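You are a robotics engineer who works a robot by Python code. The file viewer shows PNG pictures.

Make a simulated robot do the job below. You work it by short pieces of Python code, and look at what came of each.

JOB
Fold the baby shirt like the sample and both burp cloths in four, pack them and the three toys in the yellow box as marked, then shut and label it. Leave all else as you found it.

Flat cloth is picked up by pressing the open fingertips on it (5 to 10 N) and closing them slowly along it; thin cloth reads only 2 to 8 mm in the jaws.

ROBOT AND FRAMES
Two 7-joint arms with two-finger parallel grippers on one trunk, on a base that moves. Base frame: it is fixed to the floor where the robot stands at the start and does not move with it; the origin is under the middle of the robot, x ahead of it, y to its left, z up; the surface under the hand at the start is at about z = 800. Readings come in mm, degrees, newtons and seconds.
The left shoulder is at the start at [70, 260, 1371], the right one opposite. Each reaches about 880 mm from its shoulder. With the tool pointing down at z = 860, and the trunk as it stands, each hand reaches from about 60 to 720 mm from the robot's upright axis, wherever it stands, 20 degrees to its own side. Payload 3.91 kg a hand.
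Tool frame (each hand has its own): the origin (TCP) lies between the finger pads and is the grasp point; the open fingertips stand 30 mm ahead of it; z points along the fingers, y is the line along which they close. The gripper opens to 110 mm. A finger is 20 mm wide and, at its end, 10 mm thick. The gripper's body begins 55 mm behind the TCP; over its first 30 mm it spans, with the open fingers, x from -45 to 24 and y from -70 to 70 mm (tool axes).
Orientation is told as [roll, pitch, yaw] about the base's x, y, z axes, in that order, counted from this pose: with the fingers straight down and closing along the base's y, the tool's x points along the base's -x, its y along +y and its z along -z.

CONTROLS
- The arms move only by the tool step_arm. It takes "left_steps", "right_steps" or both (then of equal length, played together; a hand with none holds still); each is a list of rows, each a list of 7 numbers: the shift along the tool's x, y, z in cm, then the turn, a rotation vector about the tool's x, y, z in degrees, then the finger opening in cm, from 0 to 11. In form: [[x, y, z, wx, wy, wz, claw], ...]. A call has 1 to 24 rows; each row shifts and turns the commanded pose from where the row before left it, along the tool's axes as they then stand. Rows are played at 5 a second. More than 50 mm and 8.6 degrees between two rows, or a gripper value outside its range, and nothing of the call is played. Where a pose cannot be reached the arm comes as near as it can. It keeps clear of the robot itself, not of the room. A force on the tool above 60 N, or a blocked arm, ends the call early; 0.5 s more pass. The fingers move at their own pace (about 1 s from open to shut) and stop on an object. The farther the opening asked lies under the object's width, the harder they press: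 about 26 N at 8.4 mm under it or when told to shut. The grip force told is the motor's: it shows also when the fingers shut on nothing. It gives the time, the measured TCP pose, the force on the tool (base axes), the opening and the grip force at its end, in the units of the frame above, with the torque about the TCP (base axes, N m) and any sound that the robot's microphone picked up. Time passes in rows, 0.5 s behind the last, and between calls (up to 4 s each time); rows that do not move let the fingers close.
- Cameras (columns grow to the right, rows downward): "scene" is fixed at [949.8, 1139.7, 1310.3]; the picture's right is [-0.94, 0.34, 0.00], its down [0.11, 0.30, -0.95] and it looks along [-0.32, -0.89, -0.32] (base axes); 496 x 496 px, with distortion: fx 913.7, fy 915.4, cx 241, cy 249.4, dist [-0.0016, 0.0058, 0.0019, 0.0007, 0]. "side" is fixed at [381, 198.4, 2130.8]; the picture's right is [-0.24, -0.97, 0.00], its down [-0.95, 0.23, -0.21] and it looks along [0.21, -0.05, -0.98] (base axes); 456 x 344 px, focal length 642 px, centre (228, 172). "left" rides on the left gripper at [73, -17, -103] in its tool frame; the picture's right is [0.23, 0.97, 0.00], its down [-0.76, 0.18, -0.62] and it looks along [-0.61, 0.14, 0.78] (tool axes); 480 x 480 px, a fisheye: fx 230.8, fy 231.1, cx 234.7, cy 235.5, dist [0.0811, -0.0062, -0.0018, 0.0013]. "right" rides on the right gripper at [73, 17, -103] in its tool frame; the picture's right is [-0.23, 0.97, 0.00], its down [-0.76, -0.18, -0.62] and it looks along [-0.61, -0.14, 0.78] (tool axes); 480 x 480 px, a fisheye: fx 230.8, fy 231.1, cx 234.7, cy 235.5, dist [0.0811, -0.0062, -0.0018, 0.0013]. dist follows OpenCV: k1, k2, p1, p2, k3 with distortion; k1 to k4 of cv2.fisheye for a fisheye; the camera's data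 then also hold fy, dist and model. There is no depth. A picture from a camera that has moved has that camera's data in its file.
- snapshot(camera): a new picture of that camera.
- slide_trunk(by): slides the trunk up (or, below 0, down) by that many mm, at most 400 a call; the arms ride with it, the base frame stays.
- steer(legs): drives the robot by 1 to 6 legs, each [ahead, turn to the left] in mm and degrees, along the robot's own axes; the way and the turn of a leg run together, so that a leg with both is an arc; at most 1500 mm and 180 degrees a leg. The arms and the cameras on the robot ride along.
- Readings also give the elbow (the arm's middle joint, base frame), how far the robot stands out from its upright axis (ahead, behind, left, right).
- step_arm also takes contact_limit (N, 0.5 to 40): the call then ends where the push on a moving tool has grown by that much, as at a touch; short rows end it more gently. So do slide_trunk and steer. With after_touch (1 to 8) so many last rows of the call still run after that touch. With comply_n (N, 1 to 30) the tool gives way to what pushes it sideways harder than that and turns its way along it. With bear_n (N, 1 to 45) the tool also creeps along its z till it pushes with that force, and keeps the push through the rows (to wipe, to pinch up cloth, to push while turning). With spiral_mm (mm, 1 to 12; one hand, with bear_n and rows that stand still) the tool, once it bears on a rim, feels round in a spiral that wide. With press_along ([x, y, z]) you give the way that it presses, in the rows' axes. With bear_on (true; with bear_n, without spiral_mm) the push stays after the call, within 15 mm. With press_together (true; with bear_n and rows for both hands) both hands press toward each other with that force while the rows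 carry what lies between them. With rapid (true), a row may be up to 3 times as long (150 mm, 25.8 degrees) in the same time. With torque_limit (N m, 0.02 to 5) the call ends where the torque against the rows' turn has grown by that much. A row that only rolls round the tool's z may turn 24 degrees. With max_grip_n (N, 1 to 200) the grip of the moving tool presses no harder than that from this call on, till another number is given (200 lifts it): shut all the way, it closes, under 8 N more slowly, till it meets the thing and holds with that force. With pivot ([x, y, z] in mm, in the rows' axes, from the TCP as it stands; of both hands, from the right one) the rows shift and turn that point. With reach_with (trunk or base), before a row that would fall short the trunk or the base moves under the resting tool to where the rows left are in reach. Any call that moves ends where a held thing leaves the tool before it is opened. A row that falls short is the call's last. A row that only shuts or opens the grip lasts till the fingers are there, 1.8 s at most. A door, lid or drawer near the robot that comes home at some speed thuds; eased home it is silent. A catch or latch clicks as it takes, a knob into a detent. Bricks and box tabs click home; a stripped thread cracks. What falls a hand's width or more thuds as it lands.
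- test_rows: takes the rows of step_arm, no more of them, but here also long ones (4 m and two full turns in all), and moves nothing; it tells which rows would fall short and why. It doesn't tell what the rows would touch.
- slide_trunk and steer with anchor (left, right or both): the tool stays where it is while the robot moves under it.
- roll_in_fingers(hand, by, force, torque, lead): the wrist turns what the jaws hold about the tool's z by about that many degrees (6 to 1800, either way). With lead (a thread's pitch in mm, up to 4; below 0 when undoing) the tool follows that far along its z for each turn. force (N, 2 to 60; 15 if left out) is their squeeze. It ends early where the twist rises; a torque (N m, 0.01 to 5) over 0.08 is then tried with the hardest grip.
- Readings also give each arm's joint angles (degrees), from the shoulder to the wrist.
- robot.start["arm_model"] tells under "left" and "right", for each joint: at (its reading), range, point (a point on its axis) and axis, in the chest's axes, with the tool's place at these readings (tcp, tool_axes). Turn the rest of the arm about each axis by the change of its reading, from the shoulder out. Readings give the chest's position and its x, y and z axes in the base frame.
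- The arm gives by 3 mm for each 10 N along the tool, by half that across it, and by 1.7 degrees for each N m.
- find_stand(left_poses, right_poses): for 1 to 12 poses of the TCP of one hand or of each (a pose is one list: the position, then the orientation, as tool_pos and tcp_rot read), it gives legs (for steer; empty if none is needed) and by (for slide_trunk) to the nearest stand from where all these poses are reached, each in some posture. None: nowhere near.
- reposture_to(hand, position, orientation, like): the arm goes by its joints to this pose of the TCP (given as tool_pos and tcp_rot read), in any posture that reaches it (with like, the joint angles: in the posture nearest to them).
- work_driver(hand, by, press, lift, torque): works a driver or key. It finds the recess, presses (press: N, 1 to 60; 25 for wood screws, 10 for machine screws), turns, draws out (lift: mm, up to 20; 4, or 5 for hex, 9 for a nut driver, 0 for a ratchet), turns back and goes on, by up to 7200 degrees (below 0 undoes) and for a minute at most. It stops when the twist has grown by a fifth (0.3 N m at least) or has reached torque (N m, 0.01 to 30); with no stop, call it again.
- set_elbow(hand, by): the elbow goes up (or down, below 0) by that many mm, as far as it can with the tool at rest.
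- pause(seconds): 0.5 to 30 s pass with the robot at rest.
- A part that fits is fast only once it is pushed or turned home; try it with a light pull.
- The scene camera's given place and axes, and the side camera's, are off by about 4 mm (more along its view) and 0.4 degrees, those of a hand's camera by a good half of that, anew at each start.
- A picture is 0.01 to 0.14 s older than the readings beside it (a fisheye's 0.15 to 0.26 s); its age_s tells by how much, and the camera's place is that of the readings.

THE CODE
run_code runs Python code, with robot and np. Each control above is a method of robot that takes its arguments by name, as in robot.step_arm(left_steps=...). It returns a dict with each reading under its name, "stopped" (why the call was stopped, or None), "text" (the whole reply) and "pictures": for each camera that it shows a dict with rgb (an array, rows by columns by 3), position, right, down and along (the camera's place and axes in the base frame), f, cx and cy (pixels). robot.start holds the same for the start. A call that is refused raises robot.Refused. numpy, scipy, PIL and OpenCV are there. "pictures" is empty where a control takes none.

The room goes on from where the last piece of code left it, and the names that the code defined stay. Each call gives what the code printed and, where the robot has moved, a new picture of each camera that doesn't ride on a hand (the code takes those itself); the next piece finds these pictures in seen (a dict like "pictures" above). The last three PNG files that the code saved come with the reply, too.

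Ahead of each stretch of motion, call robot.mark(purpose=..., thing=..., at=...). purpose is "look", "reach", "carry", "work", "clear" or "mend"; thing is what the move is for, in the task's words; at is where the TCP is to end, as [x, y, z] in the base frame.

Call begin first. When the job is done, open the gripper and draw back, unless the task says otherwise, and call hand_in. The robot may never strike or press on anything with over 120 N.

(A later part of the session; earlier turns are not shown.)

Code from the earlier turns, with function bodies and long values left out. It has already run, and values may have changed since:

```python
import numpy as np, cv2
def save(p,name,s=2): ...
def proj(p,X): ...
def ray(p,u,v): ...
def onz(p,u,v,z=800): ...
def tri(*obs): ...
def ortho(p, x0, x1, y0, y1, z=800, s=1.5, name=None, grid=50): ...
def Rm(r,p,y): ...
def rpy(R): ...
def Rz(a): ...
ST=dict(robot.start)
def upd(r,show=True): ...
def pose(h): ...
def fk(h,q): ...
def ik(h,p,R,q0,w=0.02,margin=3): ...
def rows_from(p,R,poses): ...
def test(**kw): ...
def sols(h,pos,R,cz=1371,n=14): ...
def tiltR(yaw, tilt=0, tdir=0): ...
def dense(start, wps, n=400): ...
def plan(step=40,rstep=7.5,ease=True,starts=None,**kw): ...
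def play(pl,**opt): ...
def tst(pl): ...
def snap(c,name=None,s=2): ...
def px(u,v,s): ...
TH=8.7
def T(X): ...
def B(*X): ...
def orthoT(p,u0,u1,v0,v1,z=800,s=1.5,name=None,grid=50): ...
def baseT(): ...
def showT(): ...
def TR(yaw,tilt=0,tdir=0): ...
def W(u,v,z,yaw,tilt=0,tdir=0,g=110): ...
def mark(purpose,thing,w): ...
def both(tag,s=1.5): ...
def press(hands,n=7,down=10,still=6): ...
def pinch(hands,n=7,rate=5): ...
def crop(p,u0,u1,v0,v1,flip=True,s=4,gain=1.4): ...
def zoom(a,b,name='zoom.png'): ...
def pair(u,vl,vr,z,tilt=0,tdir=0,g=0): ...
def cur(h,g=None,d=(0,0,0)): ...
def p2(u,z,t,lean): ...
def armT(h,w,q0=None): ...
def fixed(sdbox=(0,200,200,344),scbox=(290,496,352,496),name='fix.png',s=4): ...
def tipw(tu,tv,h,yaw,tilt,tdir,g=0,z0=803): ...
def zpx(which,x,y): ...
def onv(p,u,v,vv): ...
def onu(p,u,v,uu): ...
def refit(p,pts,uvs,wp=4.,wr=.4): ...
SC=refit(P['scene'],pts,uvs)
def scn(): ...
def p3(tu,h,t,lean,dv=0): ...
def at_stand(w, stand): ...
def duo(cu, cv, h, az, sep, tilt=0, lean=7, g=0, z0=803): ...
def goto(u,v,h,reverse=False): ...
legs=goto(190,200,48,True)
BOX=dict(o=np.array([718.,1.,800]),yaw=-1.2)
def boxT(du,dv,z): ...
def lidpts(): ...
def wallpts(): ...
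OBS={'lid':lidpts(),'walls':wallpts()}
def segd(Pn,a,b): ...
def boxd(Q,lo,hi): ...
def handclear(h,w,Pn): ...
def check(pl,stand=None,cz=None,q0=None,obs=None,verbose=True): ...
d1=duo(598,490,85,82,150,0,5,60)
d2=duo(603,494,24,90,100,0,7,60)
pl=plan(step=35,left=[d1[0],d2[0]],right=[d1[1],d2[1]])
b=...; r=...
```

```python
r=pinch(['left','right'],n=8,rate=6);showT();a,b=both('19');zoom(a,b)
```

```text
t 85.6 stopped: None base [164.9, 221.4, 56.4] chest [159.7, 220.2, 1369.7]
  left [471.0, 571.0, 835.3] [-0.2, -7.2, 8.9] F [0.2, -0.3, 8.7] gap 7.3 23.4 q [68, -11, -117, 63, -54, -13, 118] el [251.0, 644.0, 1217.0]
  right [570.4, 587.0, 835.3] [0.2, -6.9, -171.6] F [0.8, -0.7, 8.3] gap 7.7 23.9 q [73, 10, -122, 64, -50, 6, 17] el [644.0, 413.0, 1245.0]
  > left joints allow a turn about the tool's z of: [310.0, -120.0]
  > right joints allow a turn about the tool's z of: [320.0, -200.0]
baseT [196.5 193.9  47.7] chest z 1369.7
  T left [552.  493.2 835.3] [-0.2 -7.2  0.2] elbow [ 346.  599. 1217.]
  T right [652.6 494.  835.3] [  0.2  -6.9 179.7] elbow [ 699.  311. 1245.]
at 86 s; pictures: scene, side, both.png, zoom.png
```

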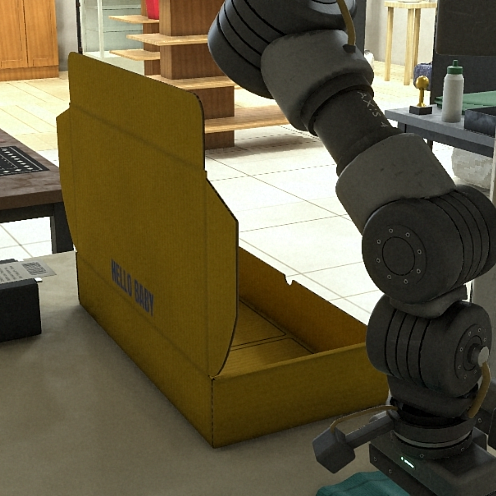

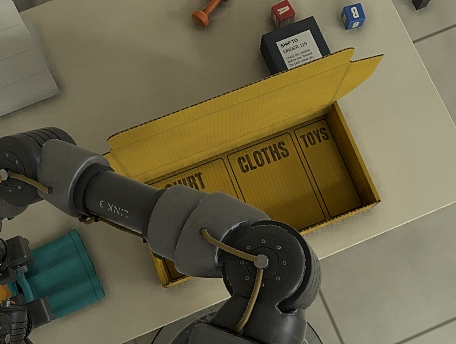

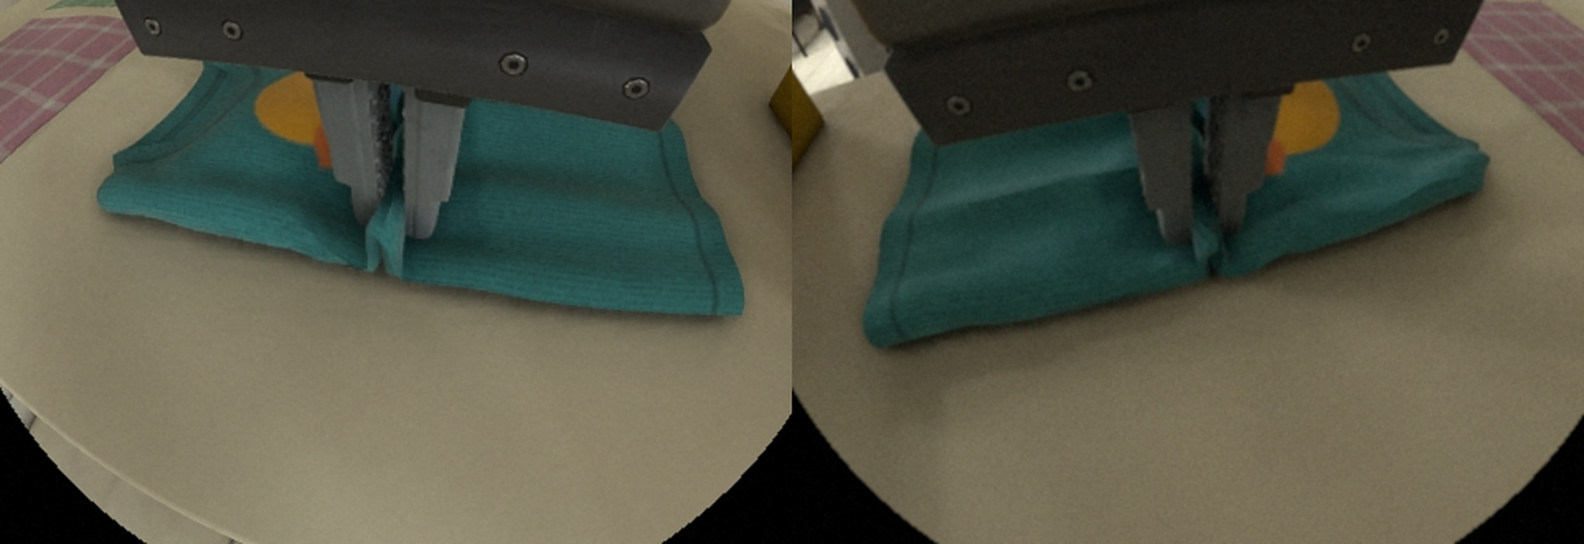

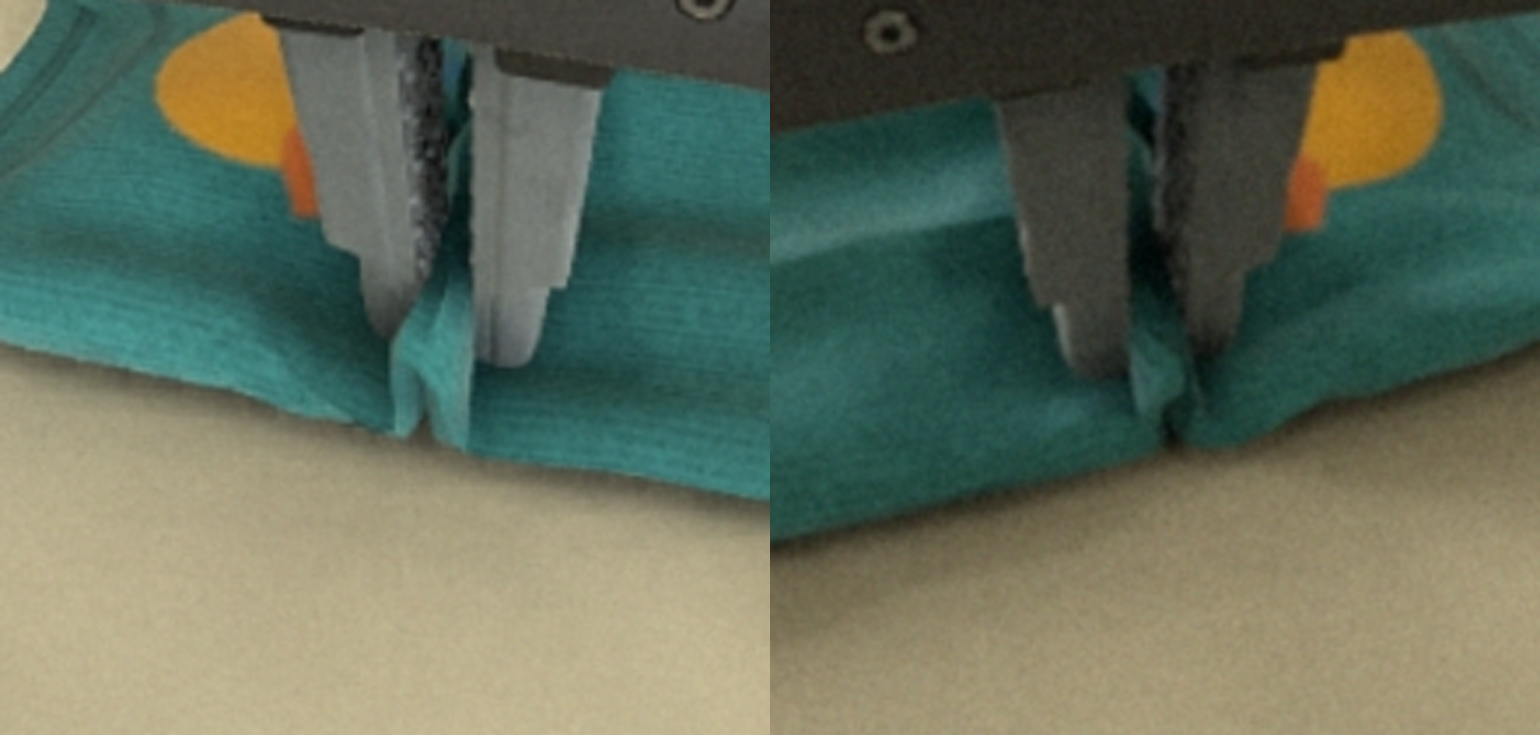

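```python
SEP=94
seq=[duo(602.3,545,55,90,SEP),duo(602.3,610,112,90,SEP),duo(600,622,178,90,SEP)]
pl=plan(step=20,left=[d[0] for d in seq],right=[d[1] for d in seq]);r=tst(pl);_=check(pl)
if 'every row' in r['text']:
    mark('work','baby shirt',seq[-1][0]);play(pl);showT();a,b=both('20');zoom(a,b)
```

```text
rows 13 every row is in reach
left err 0 {'lid': (216, 'body', 0), 'walls': (206, 'body', 0)} q [88, 4, -108, 80, -65, -2, 118] elbow [ 308.  699. 1349.]
right err 0 {'lid': (60, 'elbow', 0), 'walls': (213, 'body', 0)} q [89, -6, -122, 45, -63, 28, 15] elbow [ 637.  392. 1350.]
t 88.7 stopped: None base [164.9, 221.4, 56.4] chest [160.8, 221.6, 1369.9]
  left [450.0, 698.8, 1007.8] [0.1, -6.8, 8.8] F [0.1, 0.2, -0.5] gap 7.3 22.2 q [88, 3, -108, 77, -66, -2, 117] el [199.0, 734.0, 1344.0]
  right [549.5, 713.2, 1007.9] [-0.1, -6.9, -171.0] F [0.3, -0.2, -0.3] gap 7.7 24.0 q [89, -6, -121, 44, -65, 27, 13] el [567.0, 483.0, 1345.0]
  > left joints allow a turn about the tool's z of: [310.0, -60.0]
  > right joints allow a turn about the tool's z of: [180.0, -210.0]
baseT [196.5 193.9  47.7] chest z 1369.9
  T left [ 550.5  622.7 1007.8] [ 0.1 -6.8  0.1] elbow [ 308.  695. 1344.]
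  T right [ 651.1  621.9 1007.9] [-1.000e-01 -6.900e+00 -1.797e+02] elbow [ 634.  392. 1345.]
at 89 s; pictures: scene, side, both.png, zoom.png
```

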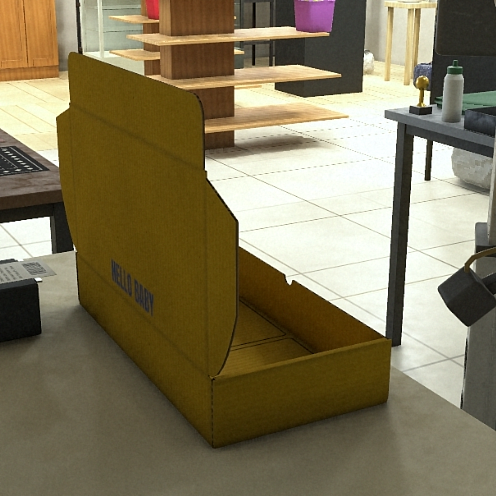

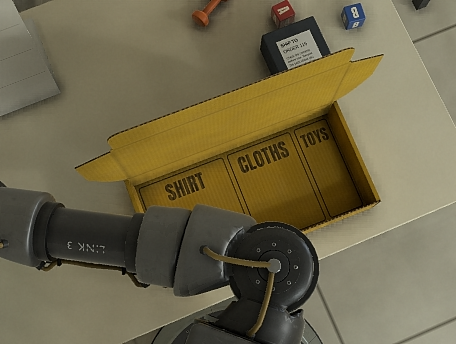

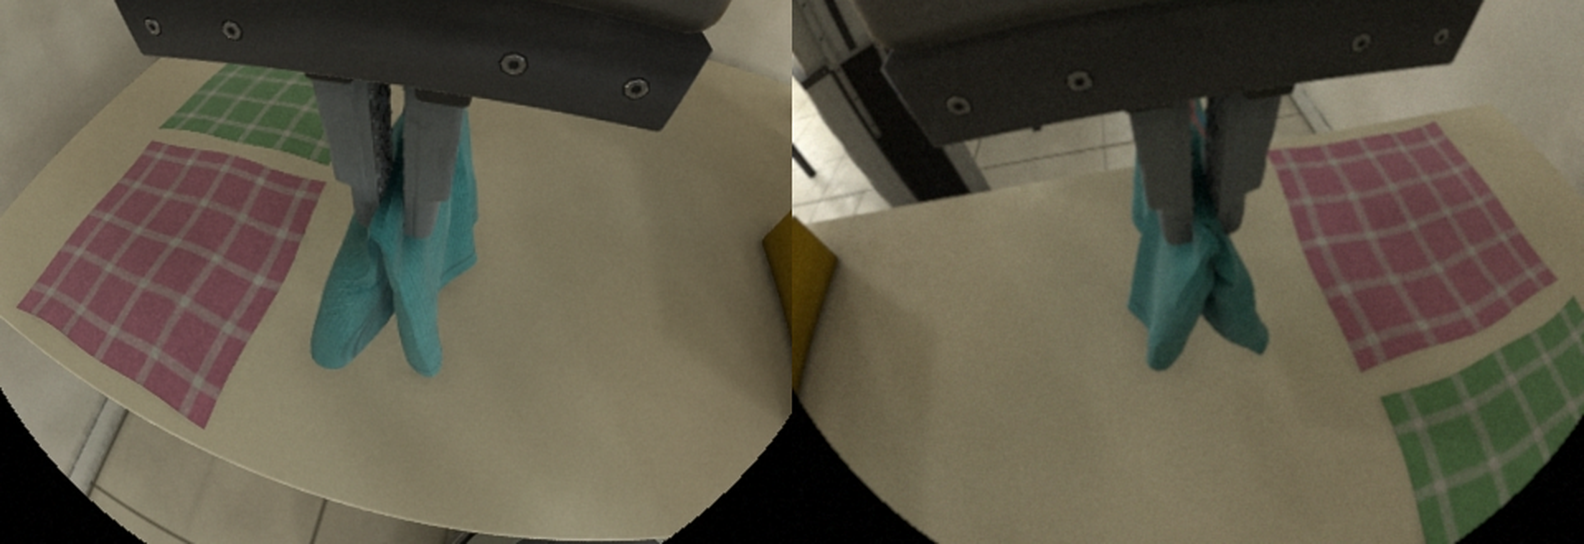

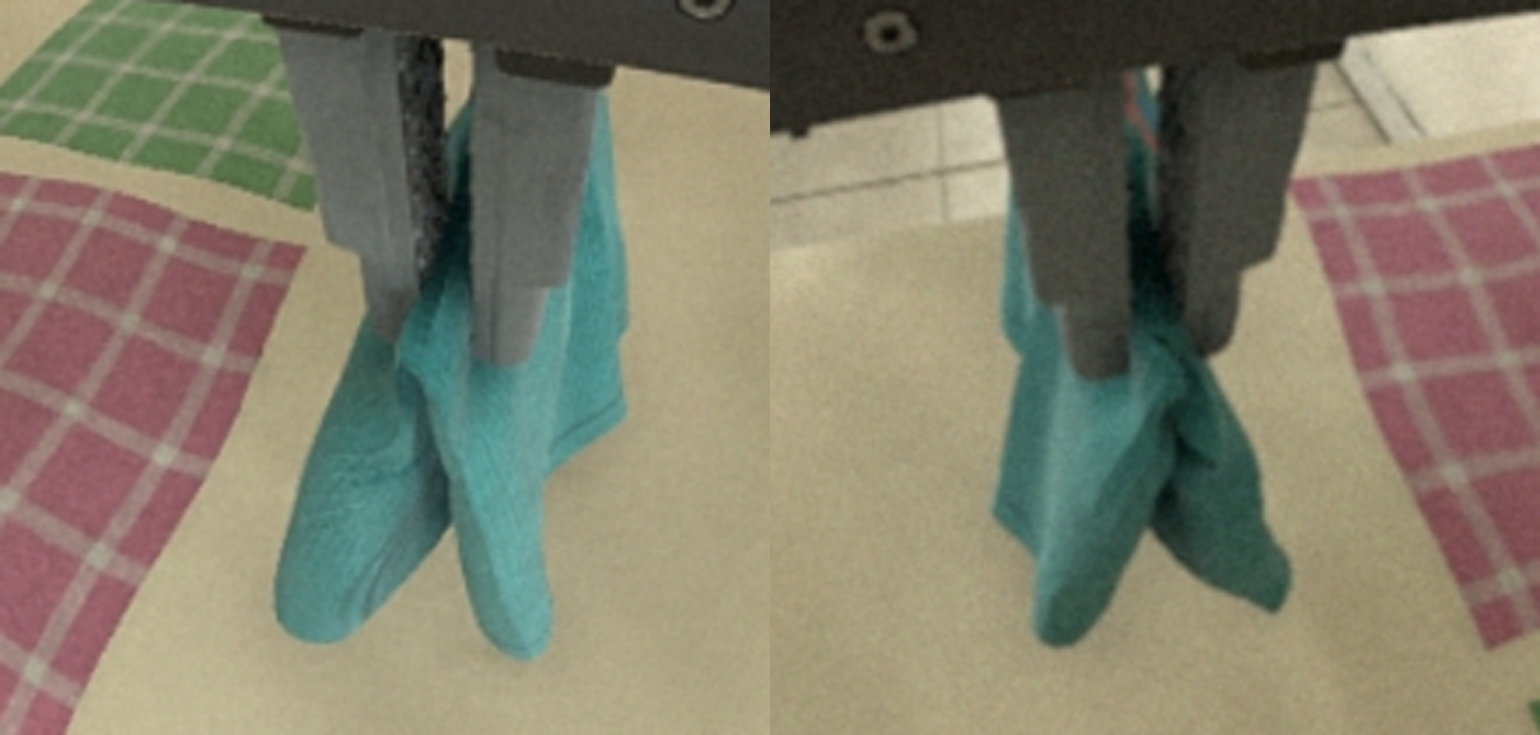

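```python
def fromR(x,y,stand=None):
    s=baseT() if stand is None else stand;return (np.array([s[0],s[1],0])+Rz(s[2])@np.array([x,y,0.]))[:2]
hd=baseT()[2]
c=fromR(420,-65);print(c)
seq=[duo(575,570,245,75,SEP,5),duo(c[0],c[1],272,hd+2,SEP,15)]
pl=plan(step=24,rstep=4.5,left=[d[0] for d in seq],right=[d[1] for d in seq]);r=tst(pl);_=check(pl)
if 'every row' in r['text']:
    mark('carry','baby shirt',seq[-1][0]);play(pl);showT();a,b=both('21');_=fixed((0,200,160,344),(290,496,250,496),s=3.4)
```

```text
[527.23306439 460.80888379]
rows 12 every row is in reach
left err 0 {'lid': (293, 'body', 11), 'walls': (307, 'fing', 11)} q [101, -3, -104, 119, -75, -14, 122] elbow [ 336.  664. 1432.]
right err 0 {'lid': (138, 'cam', 11), 'walls': (265, 'fing', 11)} q [99, 20, -104, 135, -76, -18, 111] elbow [ 754.  272. 1417.]
t 93.4 stopped: None base [164.9, 221.5, 56.4] chest [160.8, 221.5, 1370.4]
  left [403.3, 555.6, 1103.6] [15.1, -6.4, -33.8] F [-0.2, 0.2, -0.5] gap 7.0 22.5 q [104, -4, -108, 119, -70, -13, 122] el [231.0, 699.0, 1451.0]
  right [491.3, 502.5, 1104.4] [-14.9, -6.9, 150.2] F [-0.1, -0.4, 0.1] gap 7.5 23.3 q [102, 20, -109, 134, -70, -18, 109] el [699.0, 380.0, 1440.0]
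  > left joints allow a turn about the tool's z of: [300.0, -50.0]
  > right joints allow a turn about the tool's z of: [60.0, -280.0]
baseT [196.5 194.   47.7] chest z 1370.4
  T left [ 482.7  488.2 1103.6] [ 15.1  -6.4 -42.5] elbow [ 334.  656. 1451.]
  T right [ 561.7  422.4 1104.4] [-14.9  -6.9 141.5] elbow [ 748.  270. 1440.]
at 94 s; pictures: scene, side, both.png, fix.png
```

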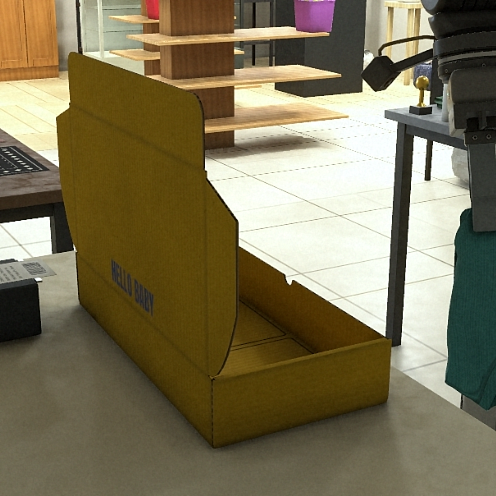

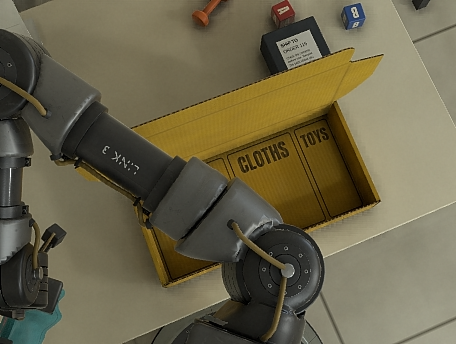

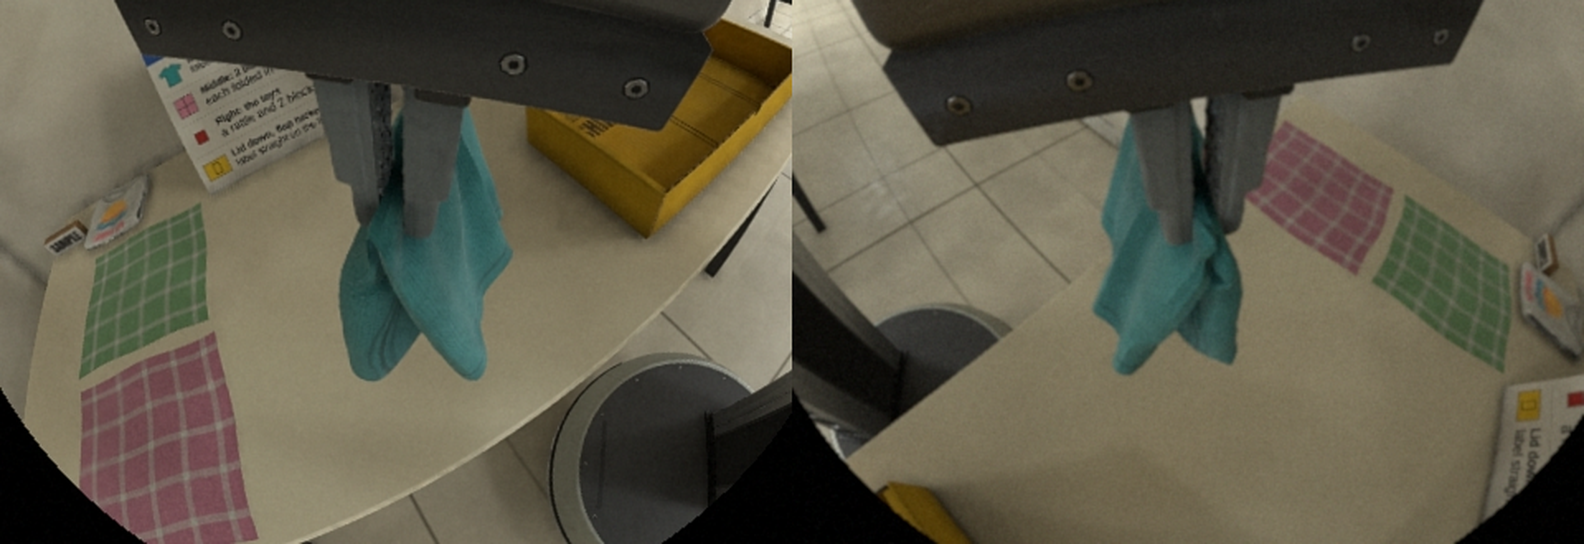

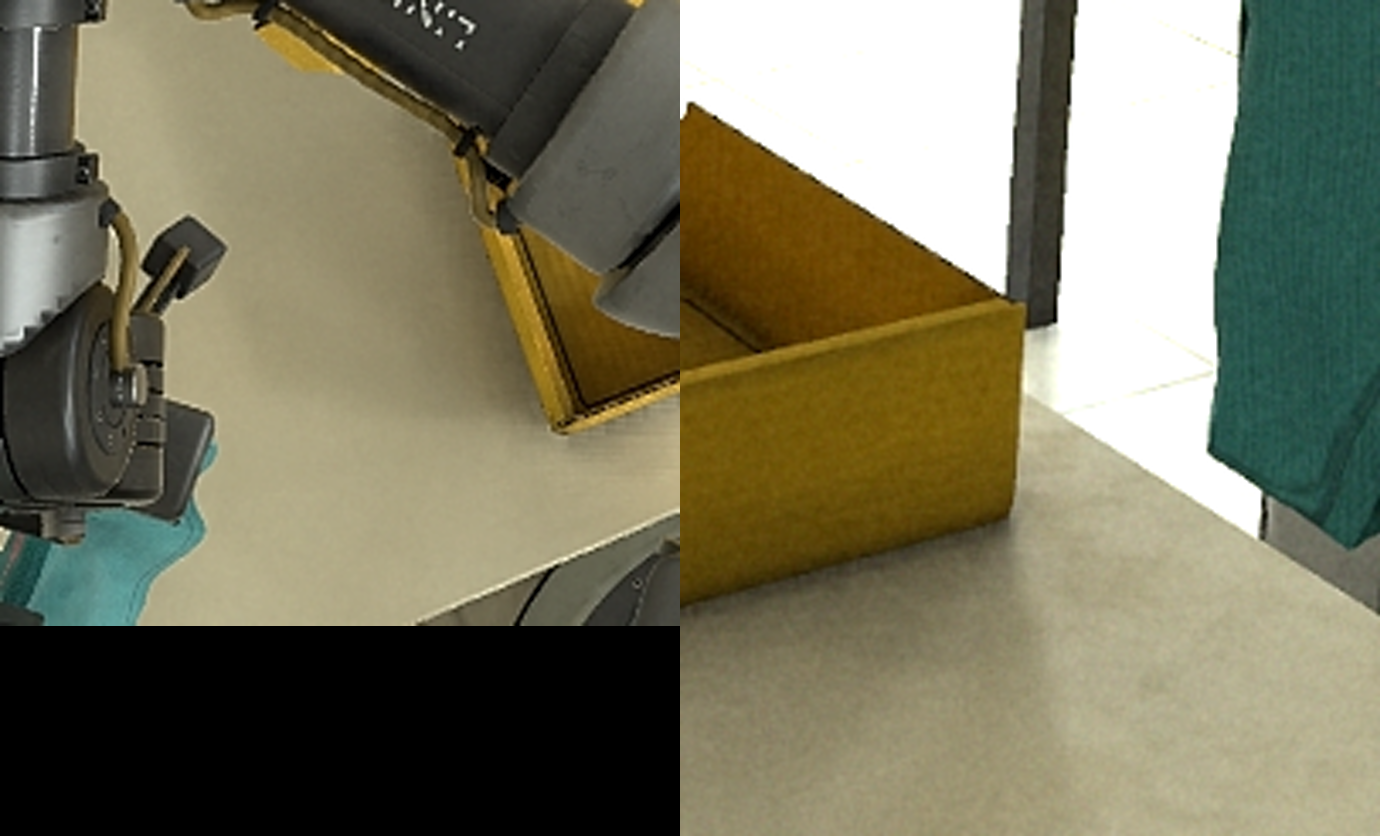

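```python
zb=onv(SC,488,410,470)[2];print(zb,onv(SC,446,382,420))
if zb>895:
    mark('carry','baby shirt',B(608,180,1104))
    upd(robot.steer(legs=[[0,-49]]));showT();a,b=both('22');_=fixed((100,300,140,344),(220,440,150,400),s=3.4)
```

```text
925.9373781359773 [585.36773868 420.         931.34204983]
t 97.2 stopped: None base [158.3, 222.5, 8.2] chest [160.8, 222.4, 1370.4]
  left [572.3, 262.3, 1103.2] [15.0, -6.5, -82.1] F [0.0, 0.1, -0.3] gap 6.8 21.3 q [104, -4, -108, 118, -70, -13, 122] el [564.0, 485.0, 1451.0]
  right [590.1, 161.3, 1103.9] [-14.9, -6.9, 101.9] F [-0.2, -0.3, 0.1] gap 7.3 22.6 q [102, 20, -109, 134, -70, -18, 109] el [636.0, -76.0, 1439.0]
baseT [190.1 196.   -0.5] chest z 1370.4
  T left [ 605.4  172.7 1103.2] [ 15.   -6.5 -90.8] elbow [ 631.  394. 1451.]
  T right [ 607.7   70.2 1103.9] [-14.9  -6.9  93.2] elbow [ 617. -171. 1439.]
at 97 s; pictures: scene, side, both.png, fix.png
```

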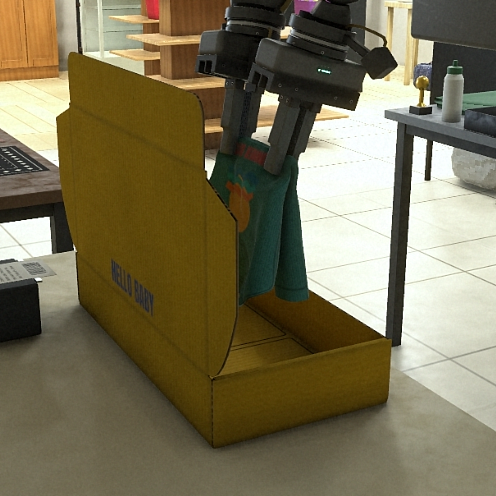

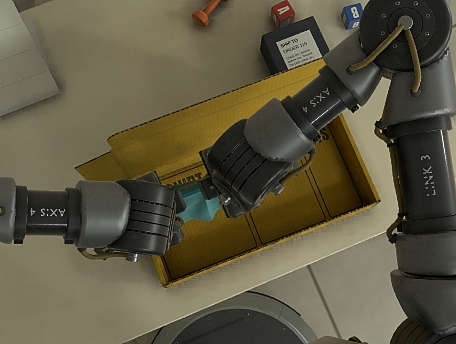

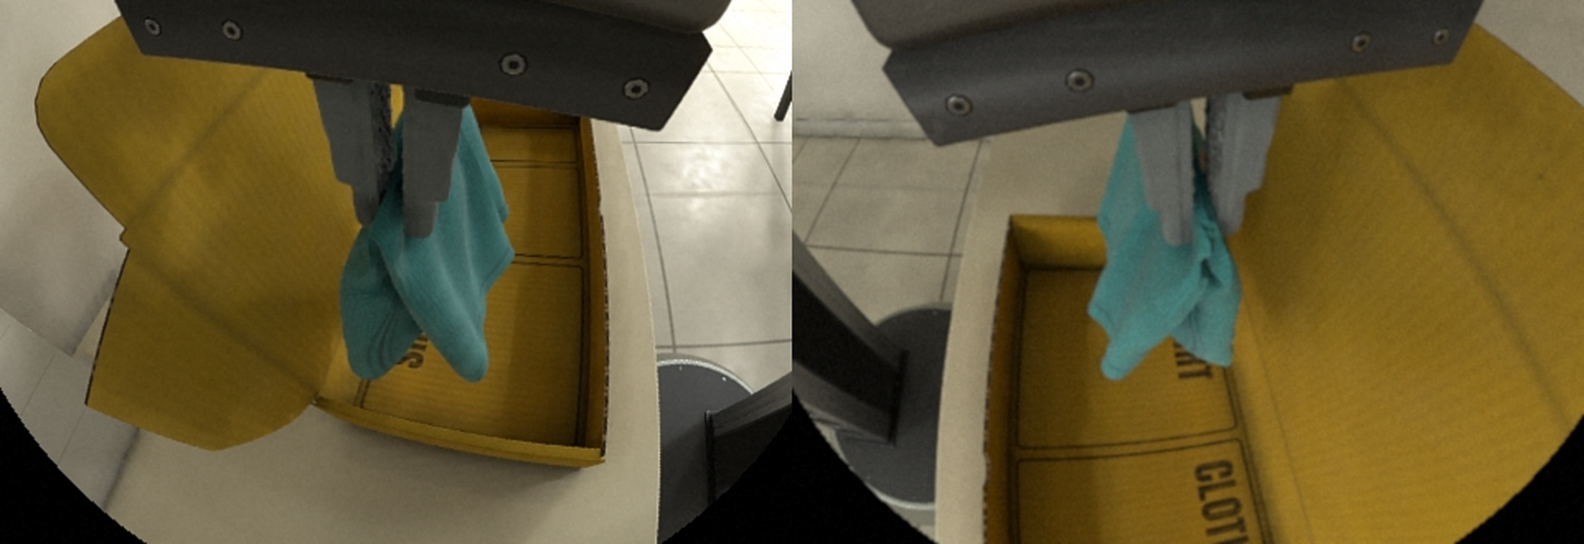

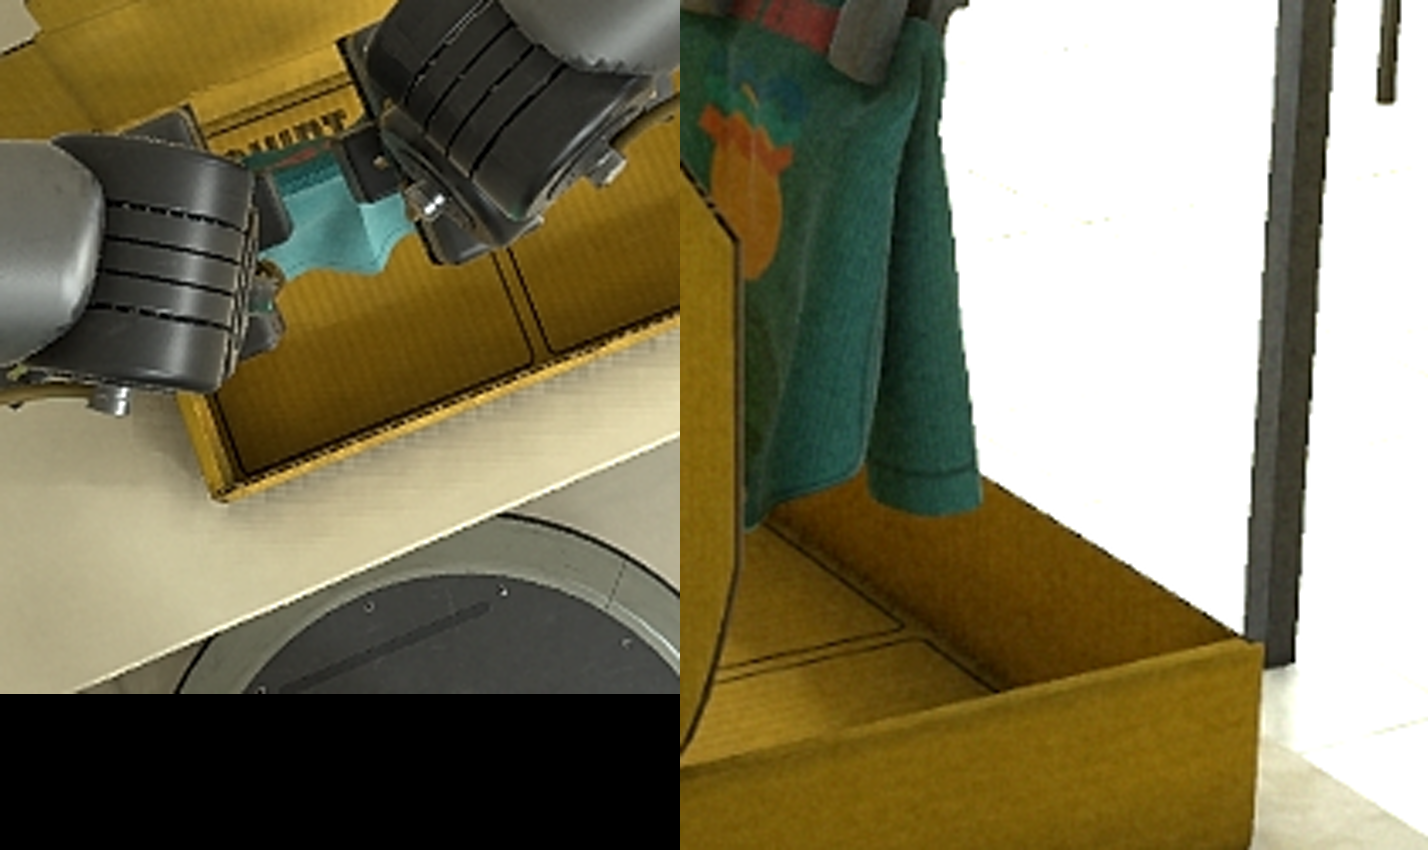

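```python
_=orthoT(a,460,760,-100,280,803,2.2,'o1.png',25);_=orthoT(b,460,760,-100,280,803,2.2,'o2.png',25)
VC=120
def lay(path,vc,sep,az=-1.2): return [duo(u,vc,h,az,sep,t) for u,h,t in path]
seq=lay([(670,215,28),(695,157,33),(672,139,31),(638,120,27),(596,80,20),(562,38,14),(547,19,11)],VC,SEP)
pl=plan(step=16,rstep=4,left=[d[0] for d in seq],right=[d[1] for d in seq]);r=tst(pl);_=check(pl)
```

```text
rows 23 every row is in reach
left err 0 {'lid': (12, 'fing', 9), 'walls': (10, 'body', 22)} q [72, -8, -128, 98, -52, -34, 102] elbow [ 609.  374. 1238.]
right err 0 {'lid': (12, 'fing', 9), 'walls': (10, 'body', 22)} q [67, 19, -123, 113, -50, -45, 84] elbow [ 589. -166. 1214.]
at 97 s; pictures: scene, side, o1.png, o2.png
```

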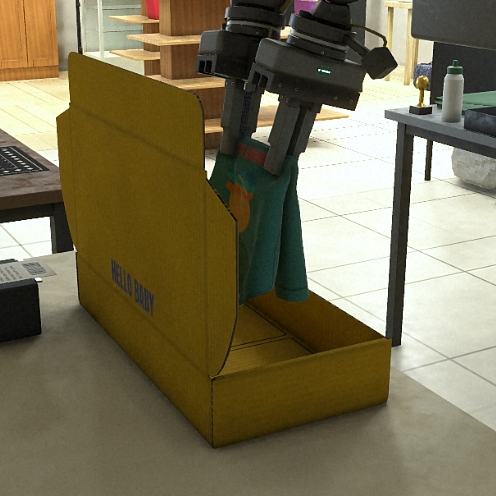

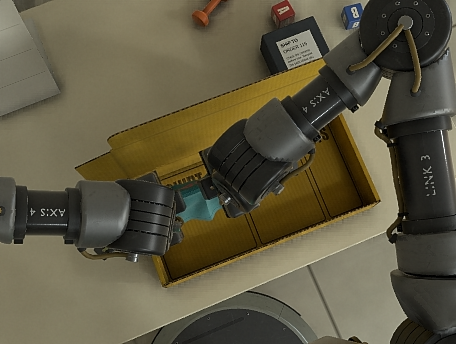

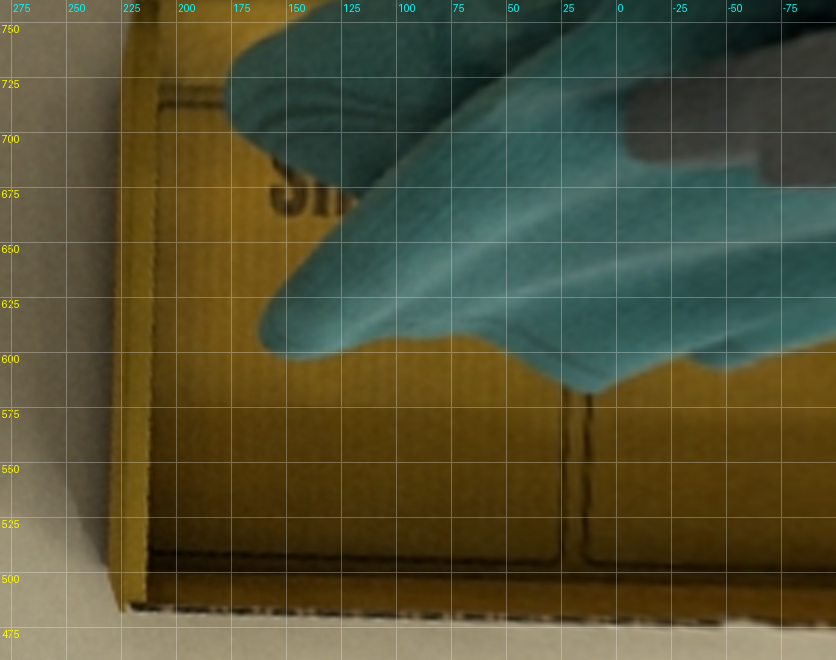

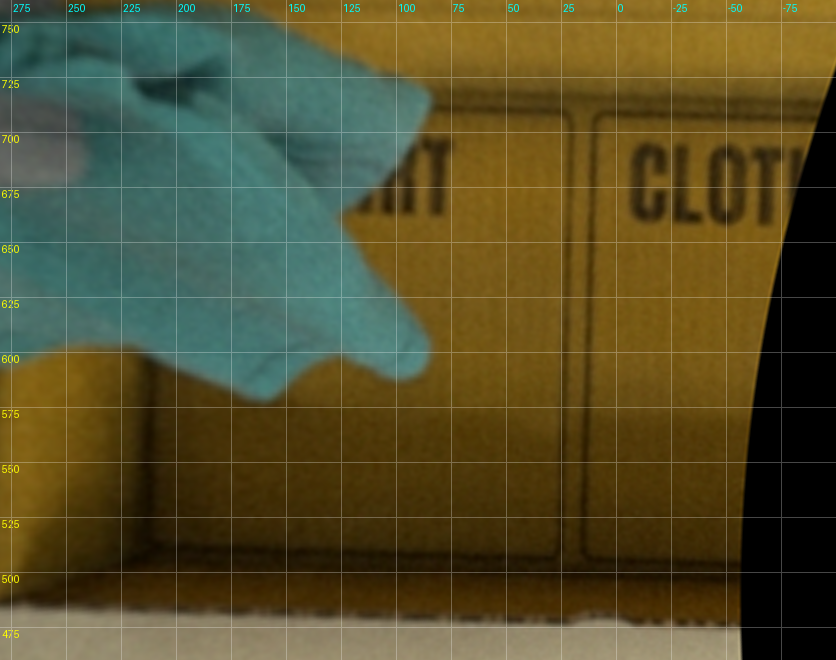

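```python
BOX['o']=np.array([718.,-3,800]);OBS={'lid':lidpts(),'walls':wallpts()}
VC=116.5
seq=lay([(670,215,28),(696,157,33),(674,139,31),(638,121,27)],VC,SEP)
pl=plan(step=15,rstep=4,left=[d[0] for d in seq],right=[d[1] for d in seq]);r=tst(pl)
if 'every row' in r['text']:
    mark('carry','baby shirt',seq[-1][0]);play(pl);showT();a,b=both('23');zoom(a,b)
```

```text
rows 16 every row is in reach
t 101.0 stopped: None base [158.3, 222.5, 8.2] chest [160.8, 221.7, 1371.0]
  left [593.2, 260.4, 949.9] [27.4, -6.3, -85.5] F [0.1, 0.1, -0.2] gap 6.8 21.7 q [82, -8, -121, 105, -66, -43, 110] el [566.0, 464.0, 1304.0]
  right [605.8, 159.3, 950.5] [-26.9, -6.2, 100.8] F [-0.5, -0.3, 0.5] gap 7.0 22.7 q [79, 18, -119, 121, -63, -53, 96] el [634.0, -68.0, 1286.0]
  > left joints allow a turn about the tool's z of: [290.0, -70.0]
  > right joints allow a turn about the tool's z of: [80.0, -270.0]
baseT [190.1 196.   -0.5] chest z 1371.0
  T left [625.8 167.7 949.9] [ 27.4  -6.3 -94.2] elbow [ 630.  373. 1304.]
  T right [622.9  65.8 950.5] [-26.9  -6.2  92.1] elbow [ 616. -163. 1286.]
at 101 s; pictures: scene, side, both.png, zoom.png
```

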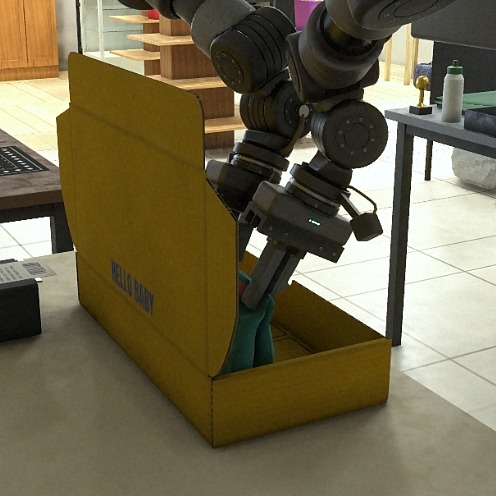

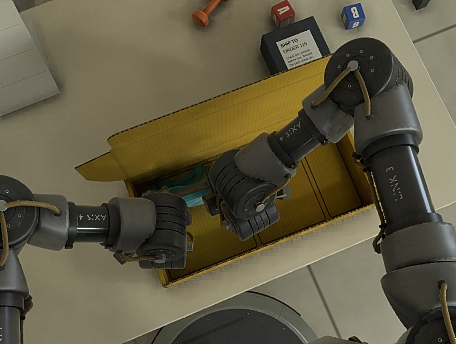

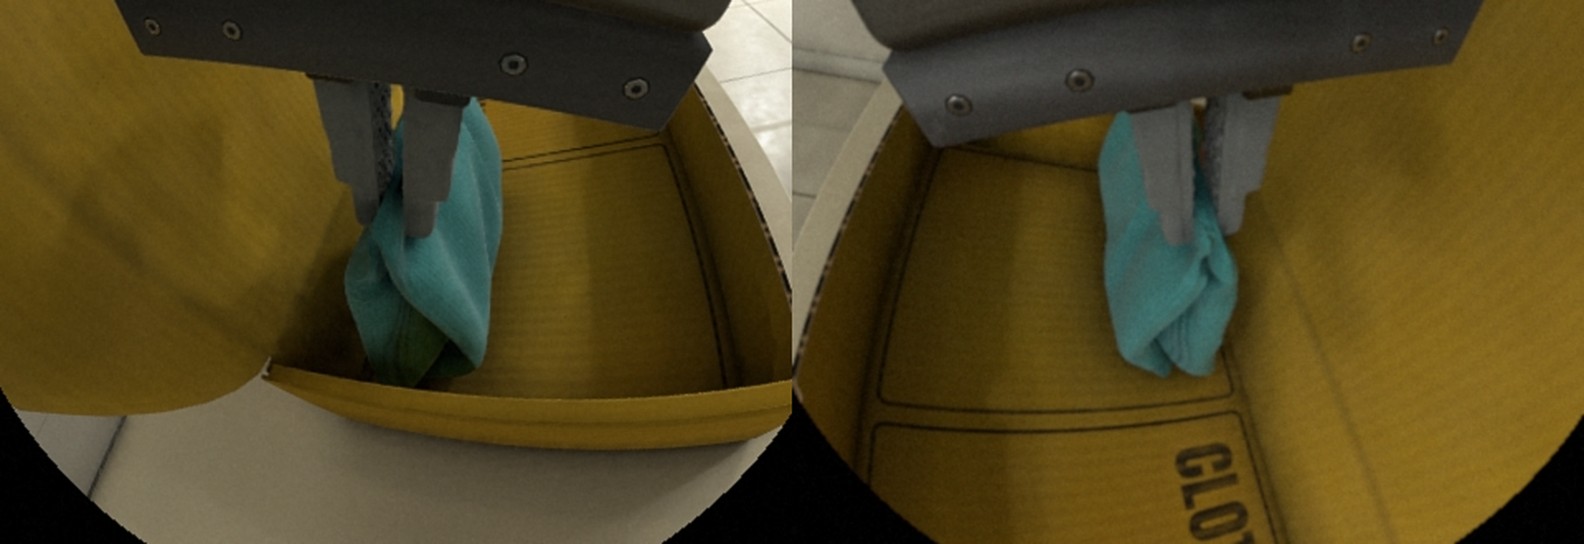

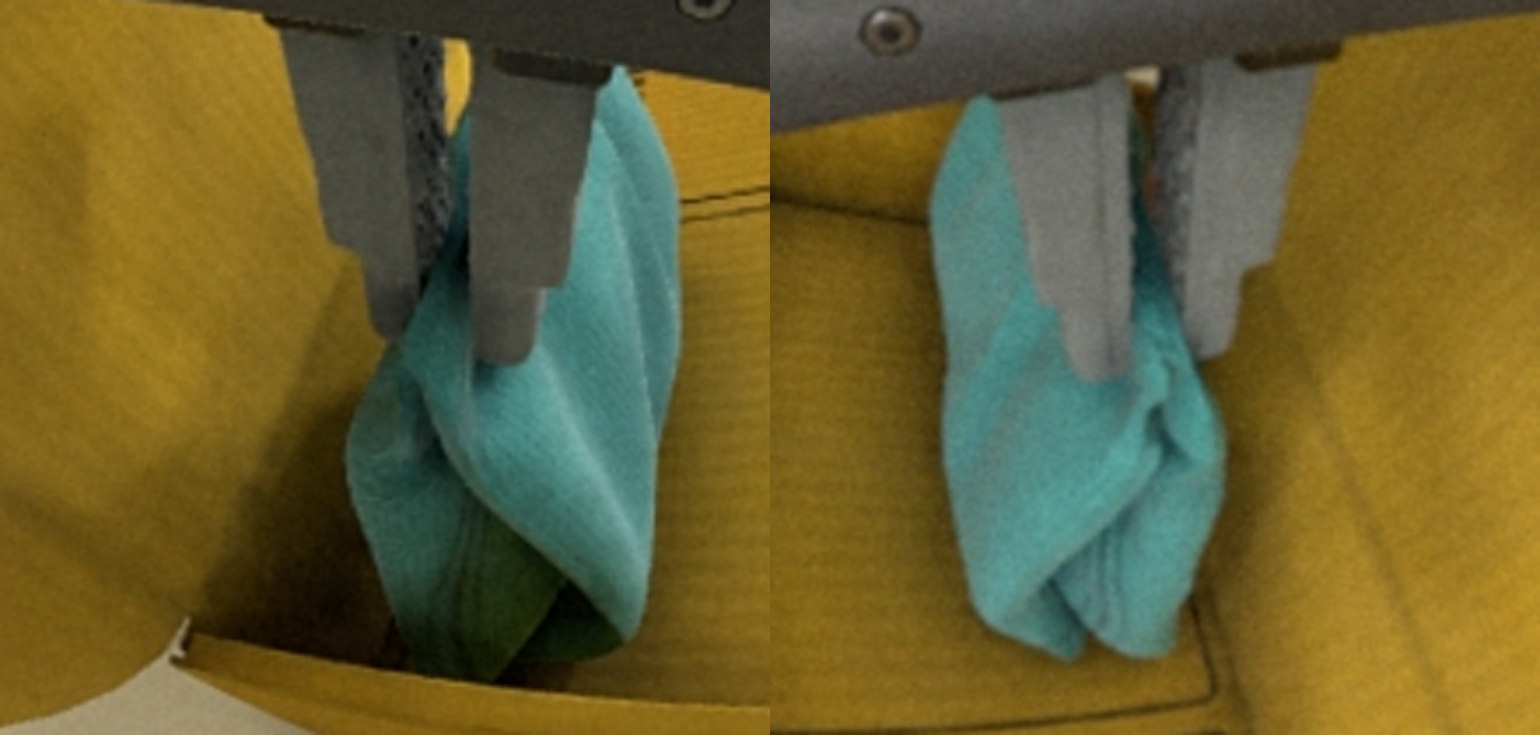

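```python
seq=lay([(596,82,20),(562,42,14),(546,21,11)],VC+1,SEP)
pl=plan(step=14,rstep=4,left=[d[0] for d in seq],right=[d[1] for d in seq]);r=tst(pl);_=check(pl)
if 'every row' in r['text']:
    mark('carry','baby shirt',seq[-1][0]);play(pl);showT();a,b=both('24');zoom(a,b);_=fixed((100,300,140,344),(220,440,200,440),s=3.4)
```

```text
rows 11 every row is in reach
left err 0 {'lid': (66, 'body', 0), 'walls': (12, 'body', 10)} q [70, -7, -124, 97, -55, -36, 100] elbow [ 605.  383. 1226.]
right err 0 {'lid': (63, 'elbow', 7), 'walls': (12, 'body', 10)} q [67, 20, -122, 113, -51, -46, 84] elbow [ 585. -171. 1212.]
t 104.0 stopped: None base [158.3, 222.5, 8.2] chest [160.8, 220.9, 1370.4]
  left [509.2, 247.5, 853.8] [10.9, -6.6, -83.9] F [0.2, 0.3, 0.0] gap 6.8 22.0 q [70, -7, -124, 98, -56, -36, 100] el [543.0, 469.0, 1224.0]
  right [524.0, 148.3, 852.9] [-11.2, -7.0, 98.8] F [0.1, -0.4, 0.5] gap 7.0 22.2 q [66, 20, -121, 113, -51, -46, 84] el [606.0, -81.0, 1210.0]
  > left joints allow a turn about the tool's z of: [280.0, -90.0]
  > right joints allow a turn about the tool's z of: [100.0, -260.0]
baseT [190.1 196.   -0.5] chest z 1370.4
  T left [540.8 167.6 853.8] [ 10.9  -6.6 -92.6] elbow [ 608.  381. 1224.]
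  T right [540.4  67.3 852.9] [-11.2  -7.   90.1] elbow [ 587. -172. 1210.]
at 104 s; pictures: scene, side, both.png, zoom.png, fix.png
```

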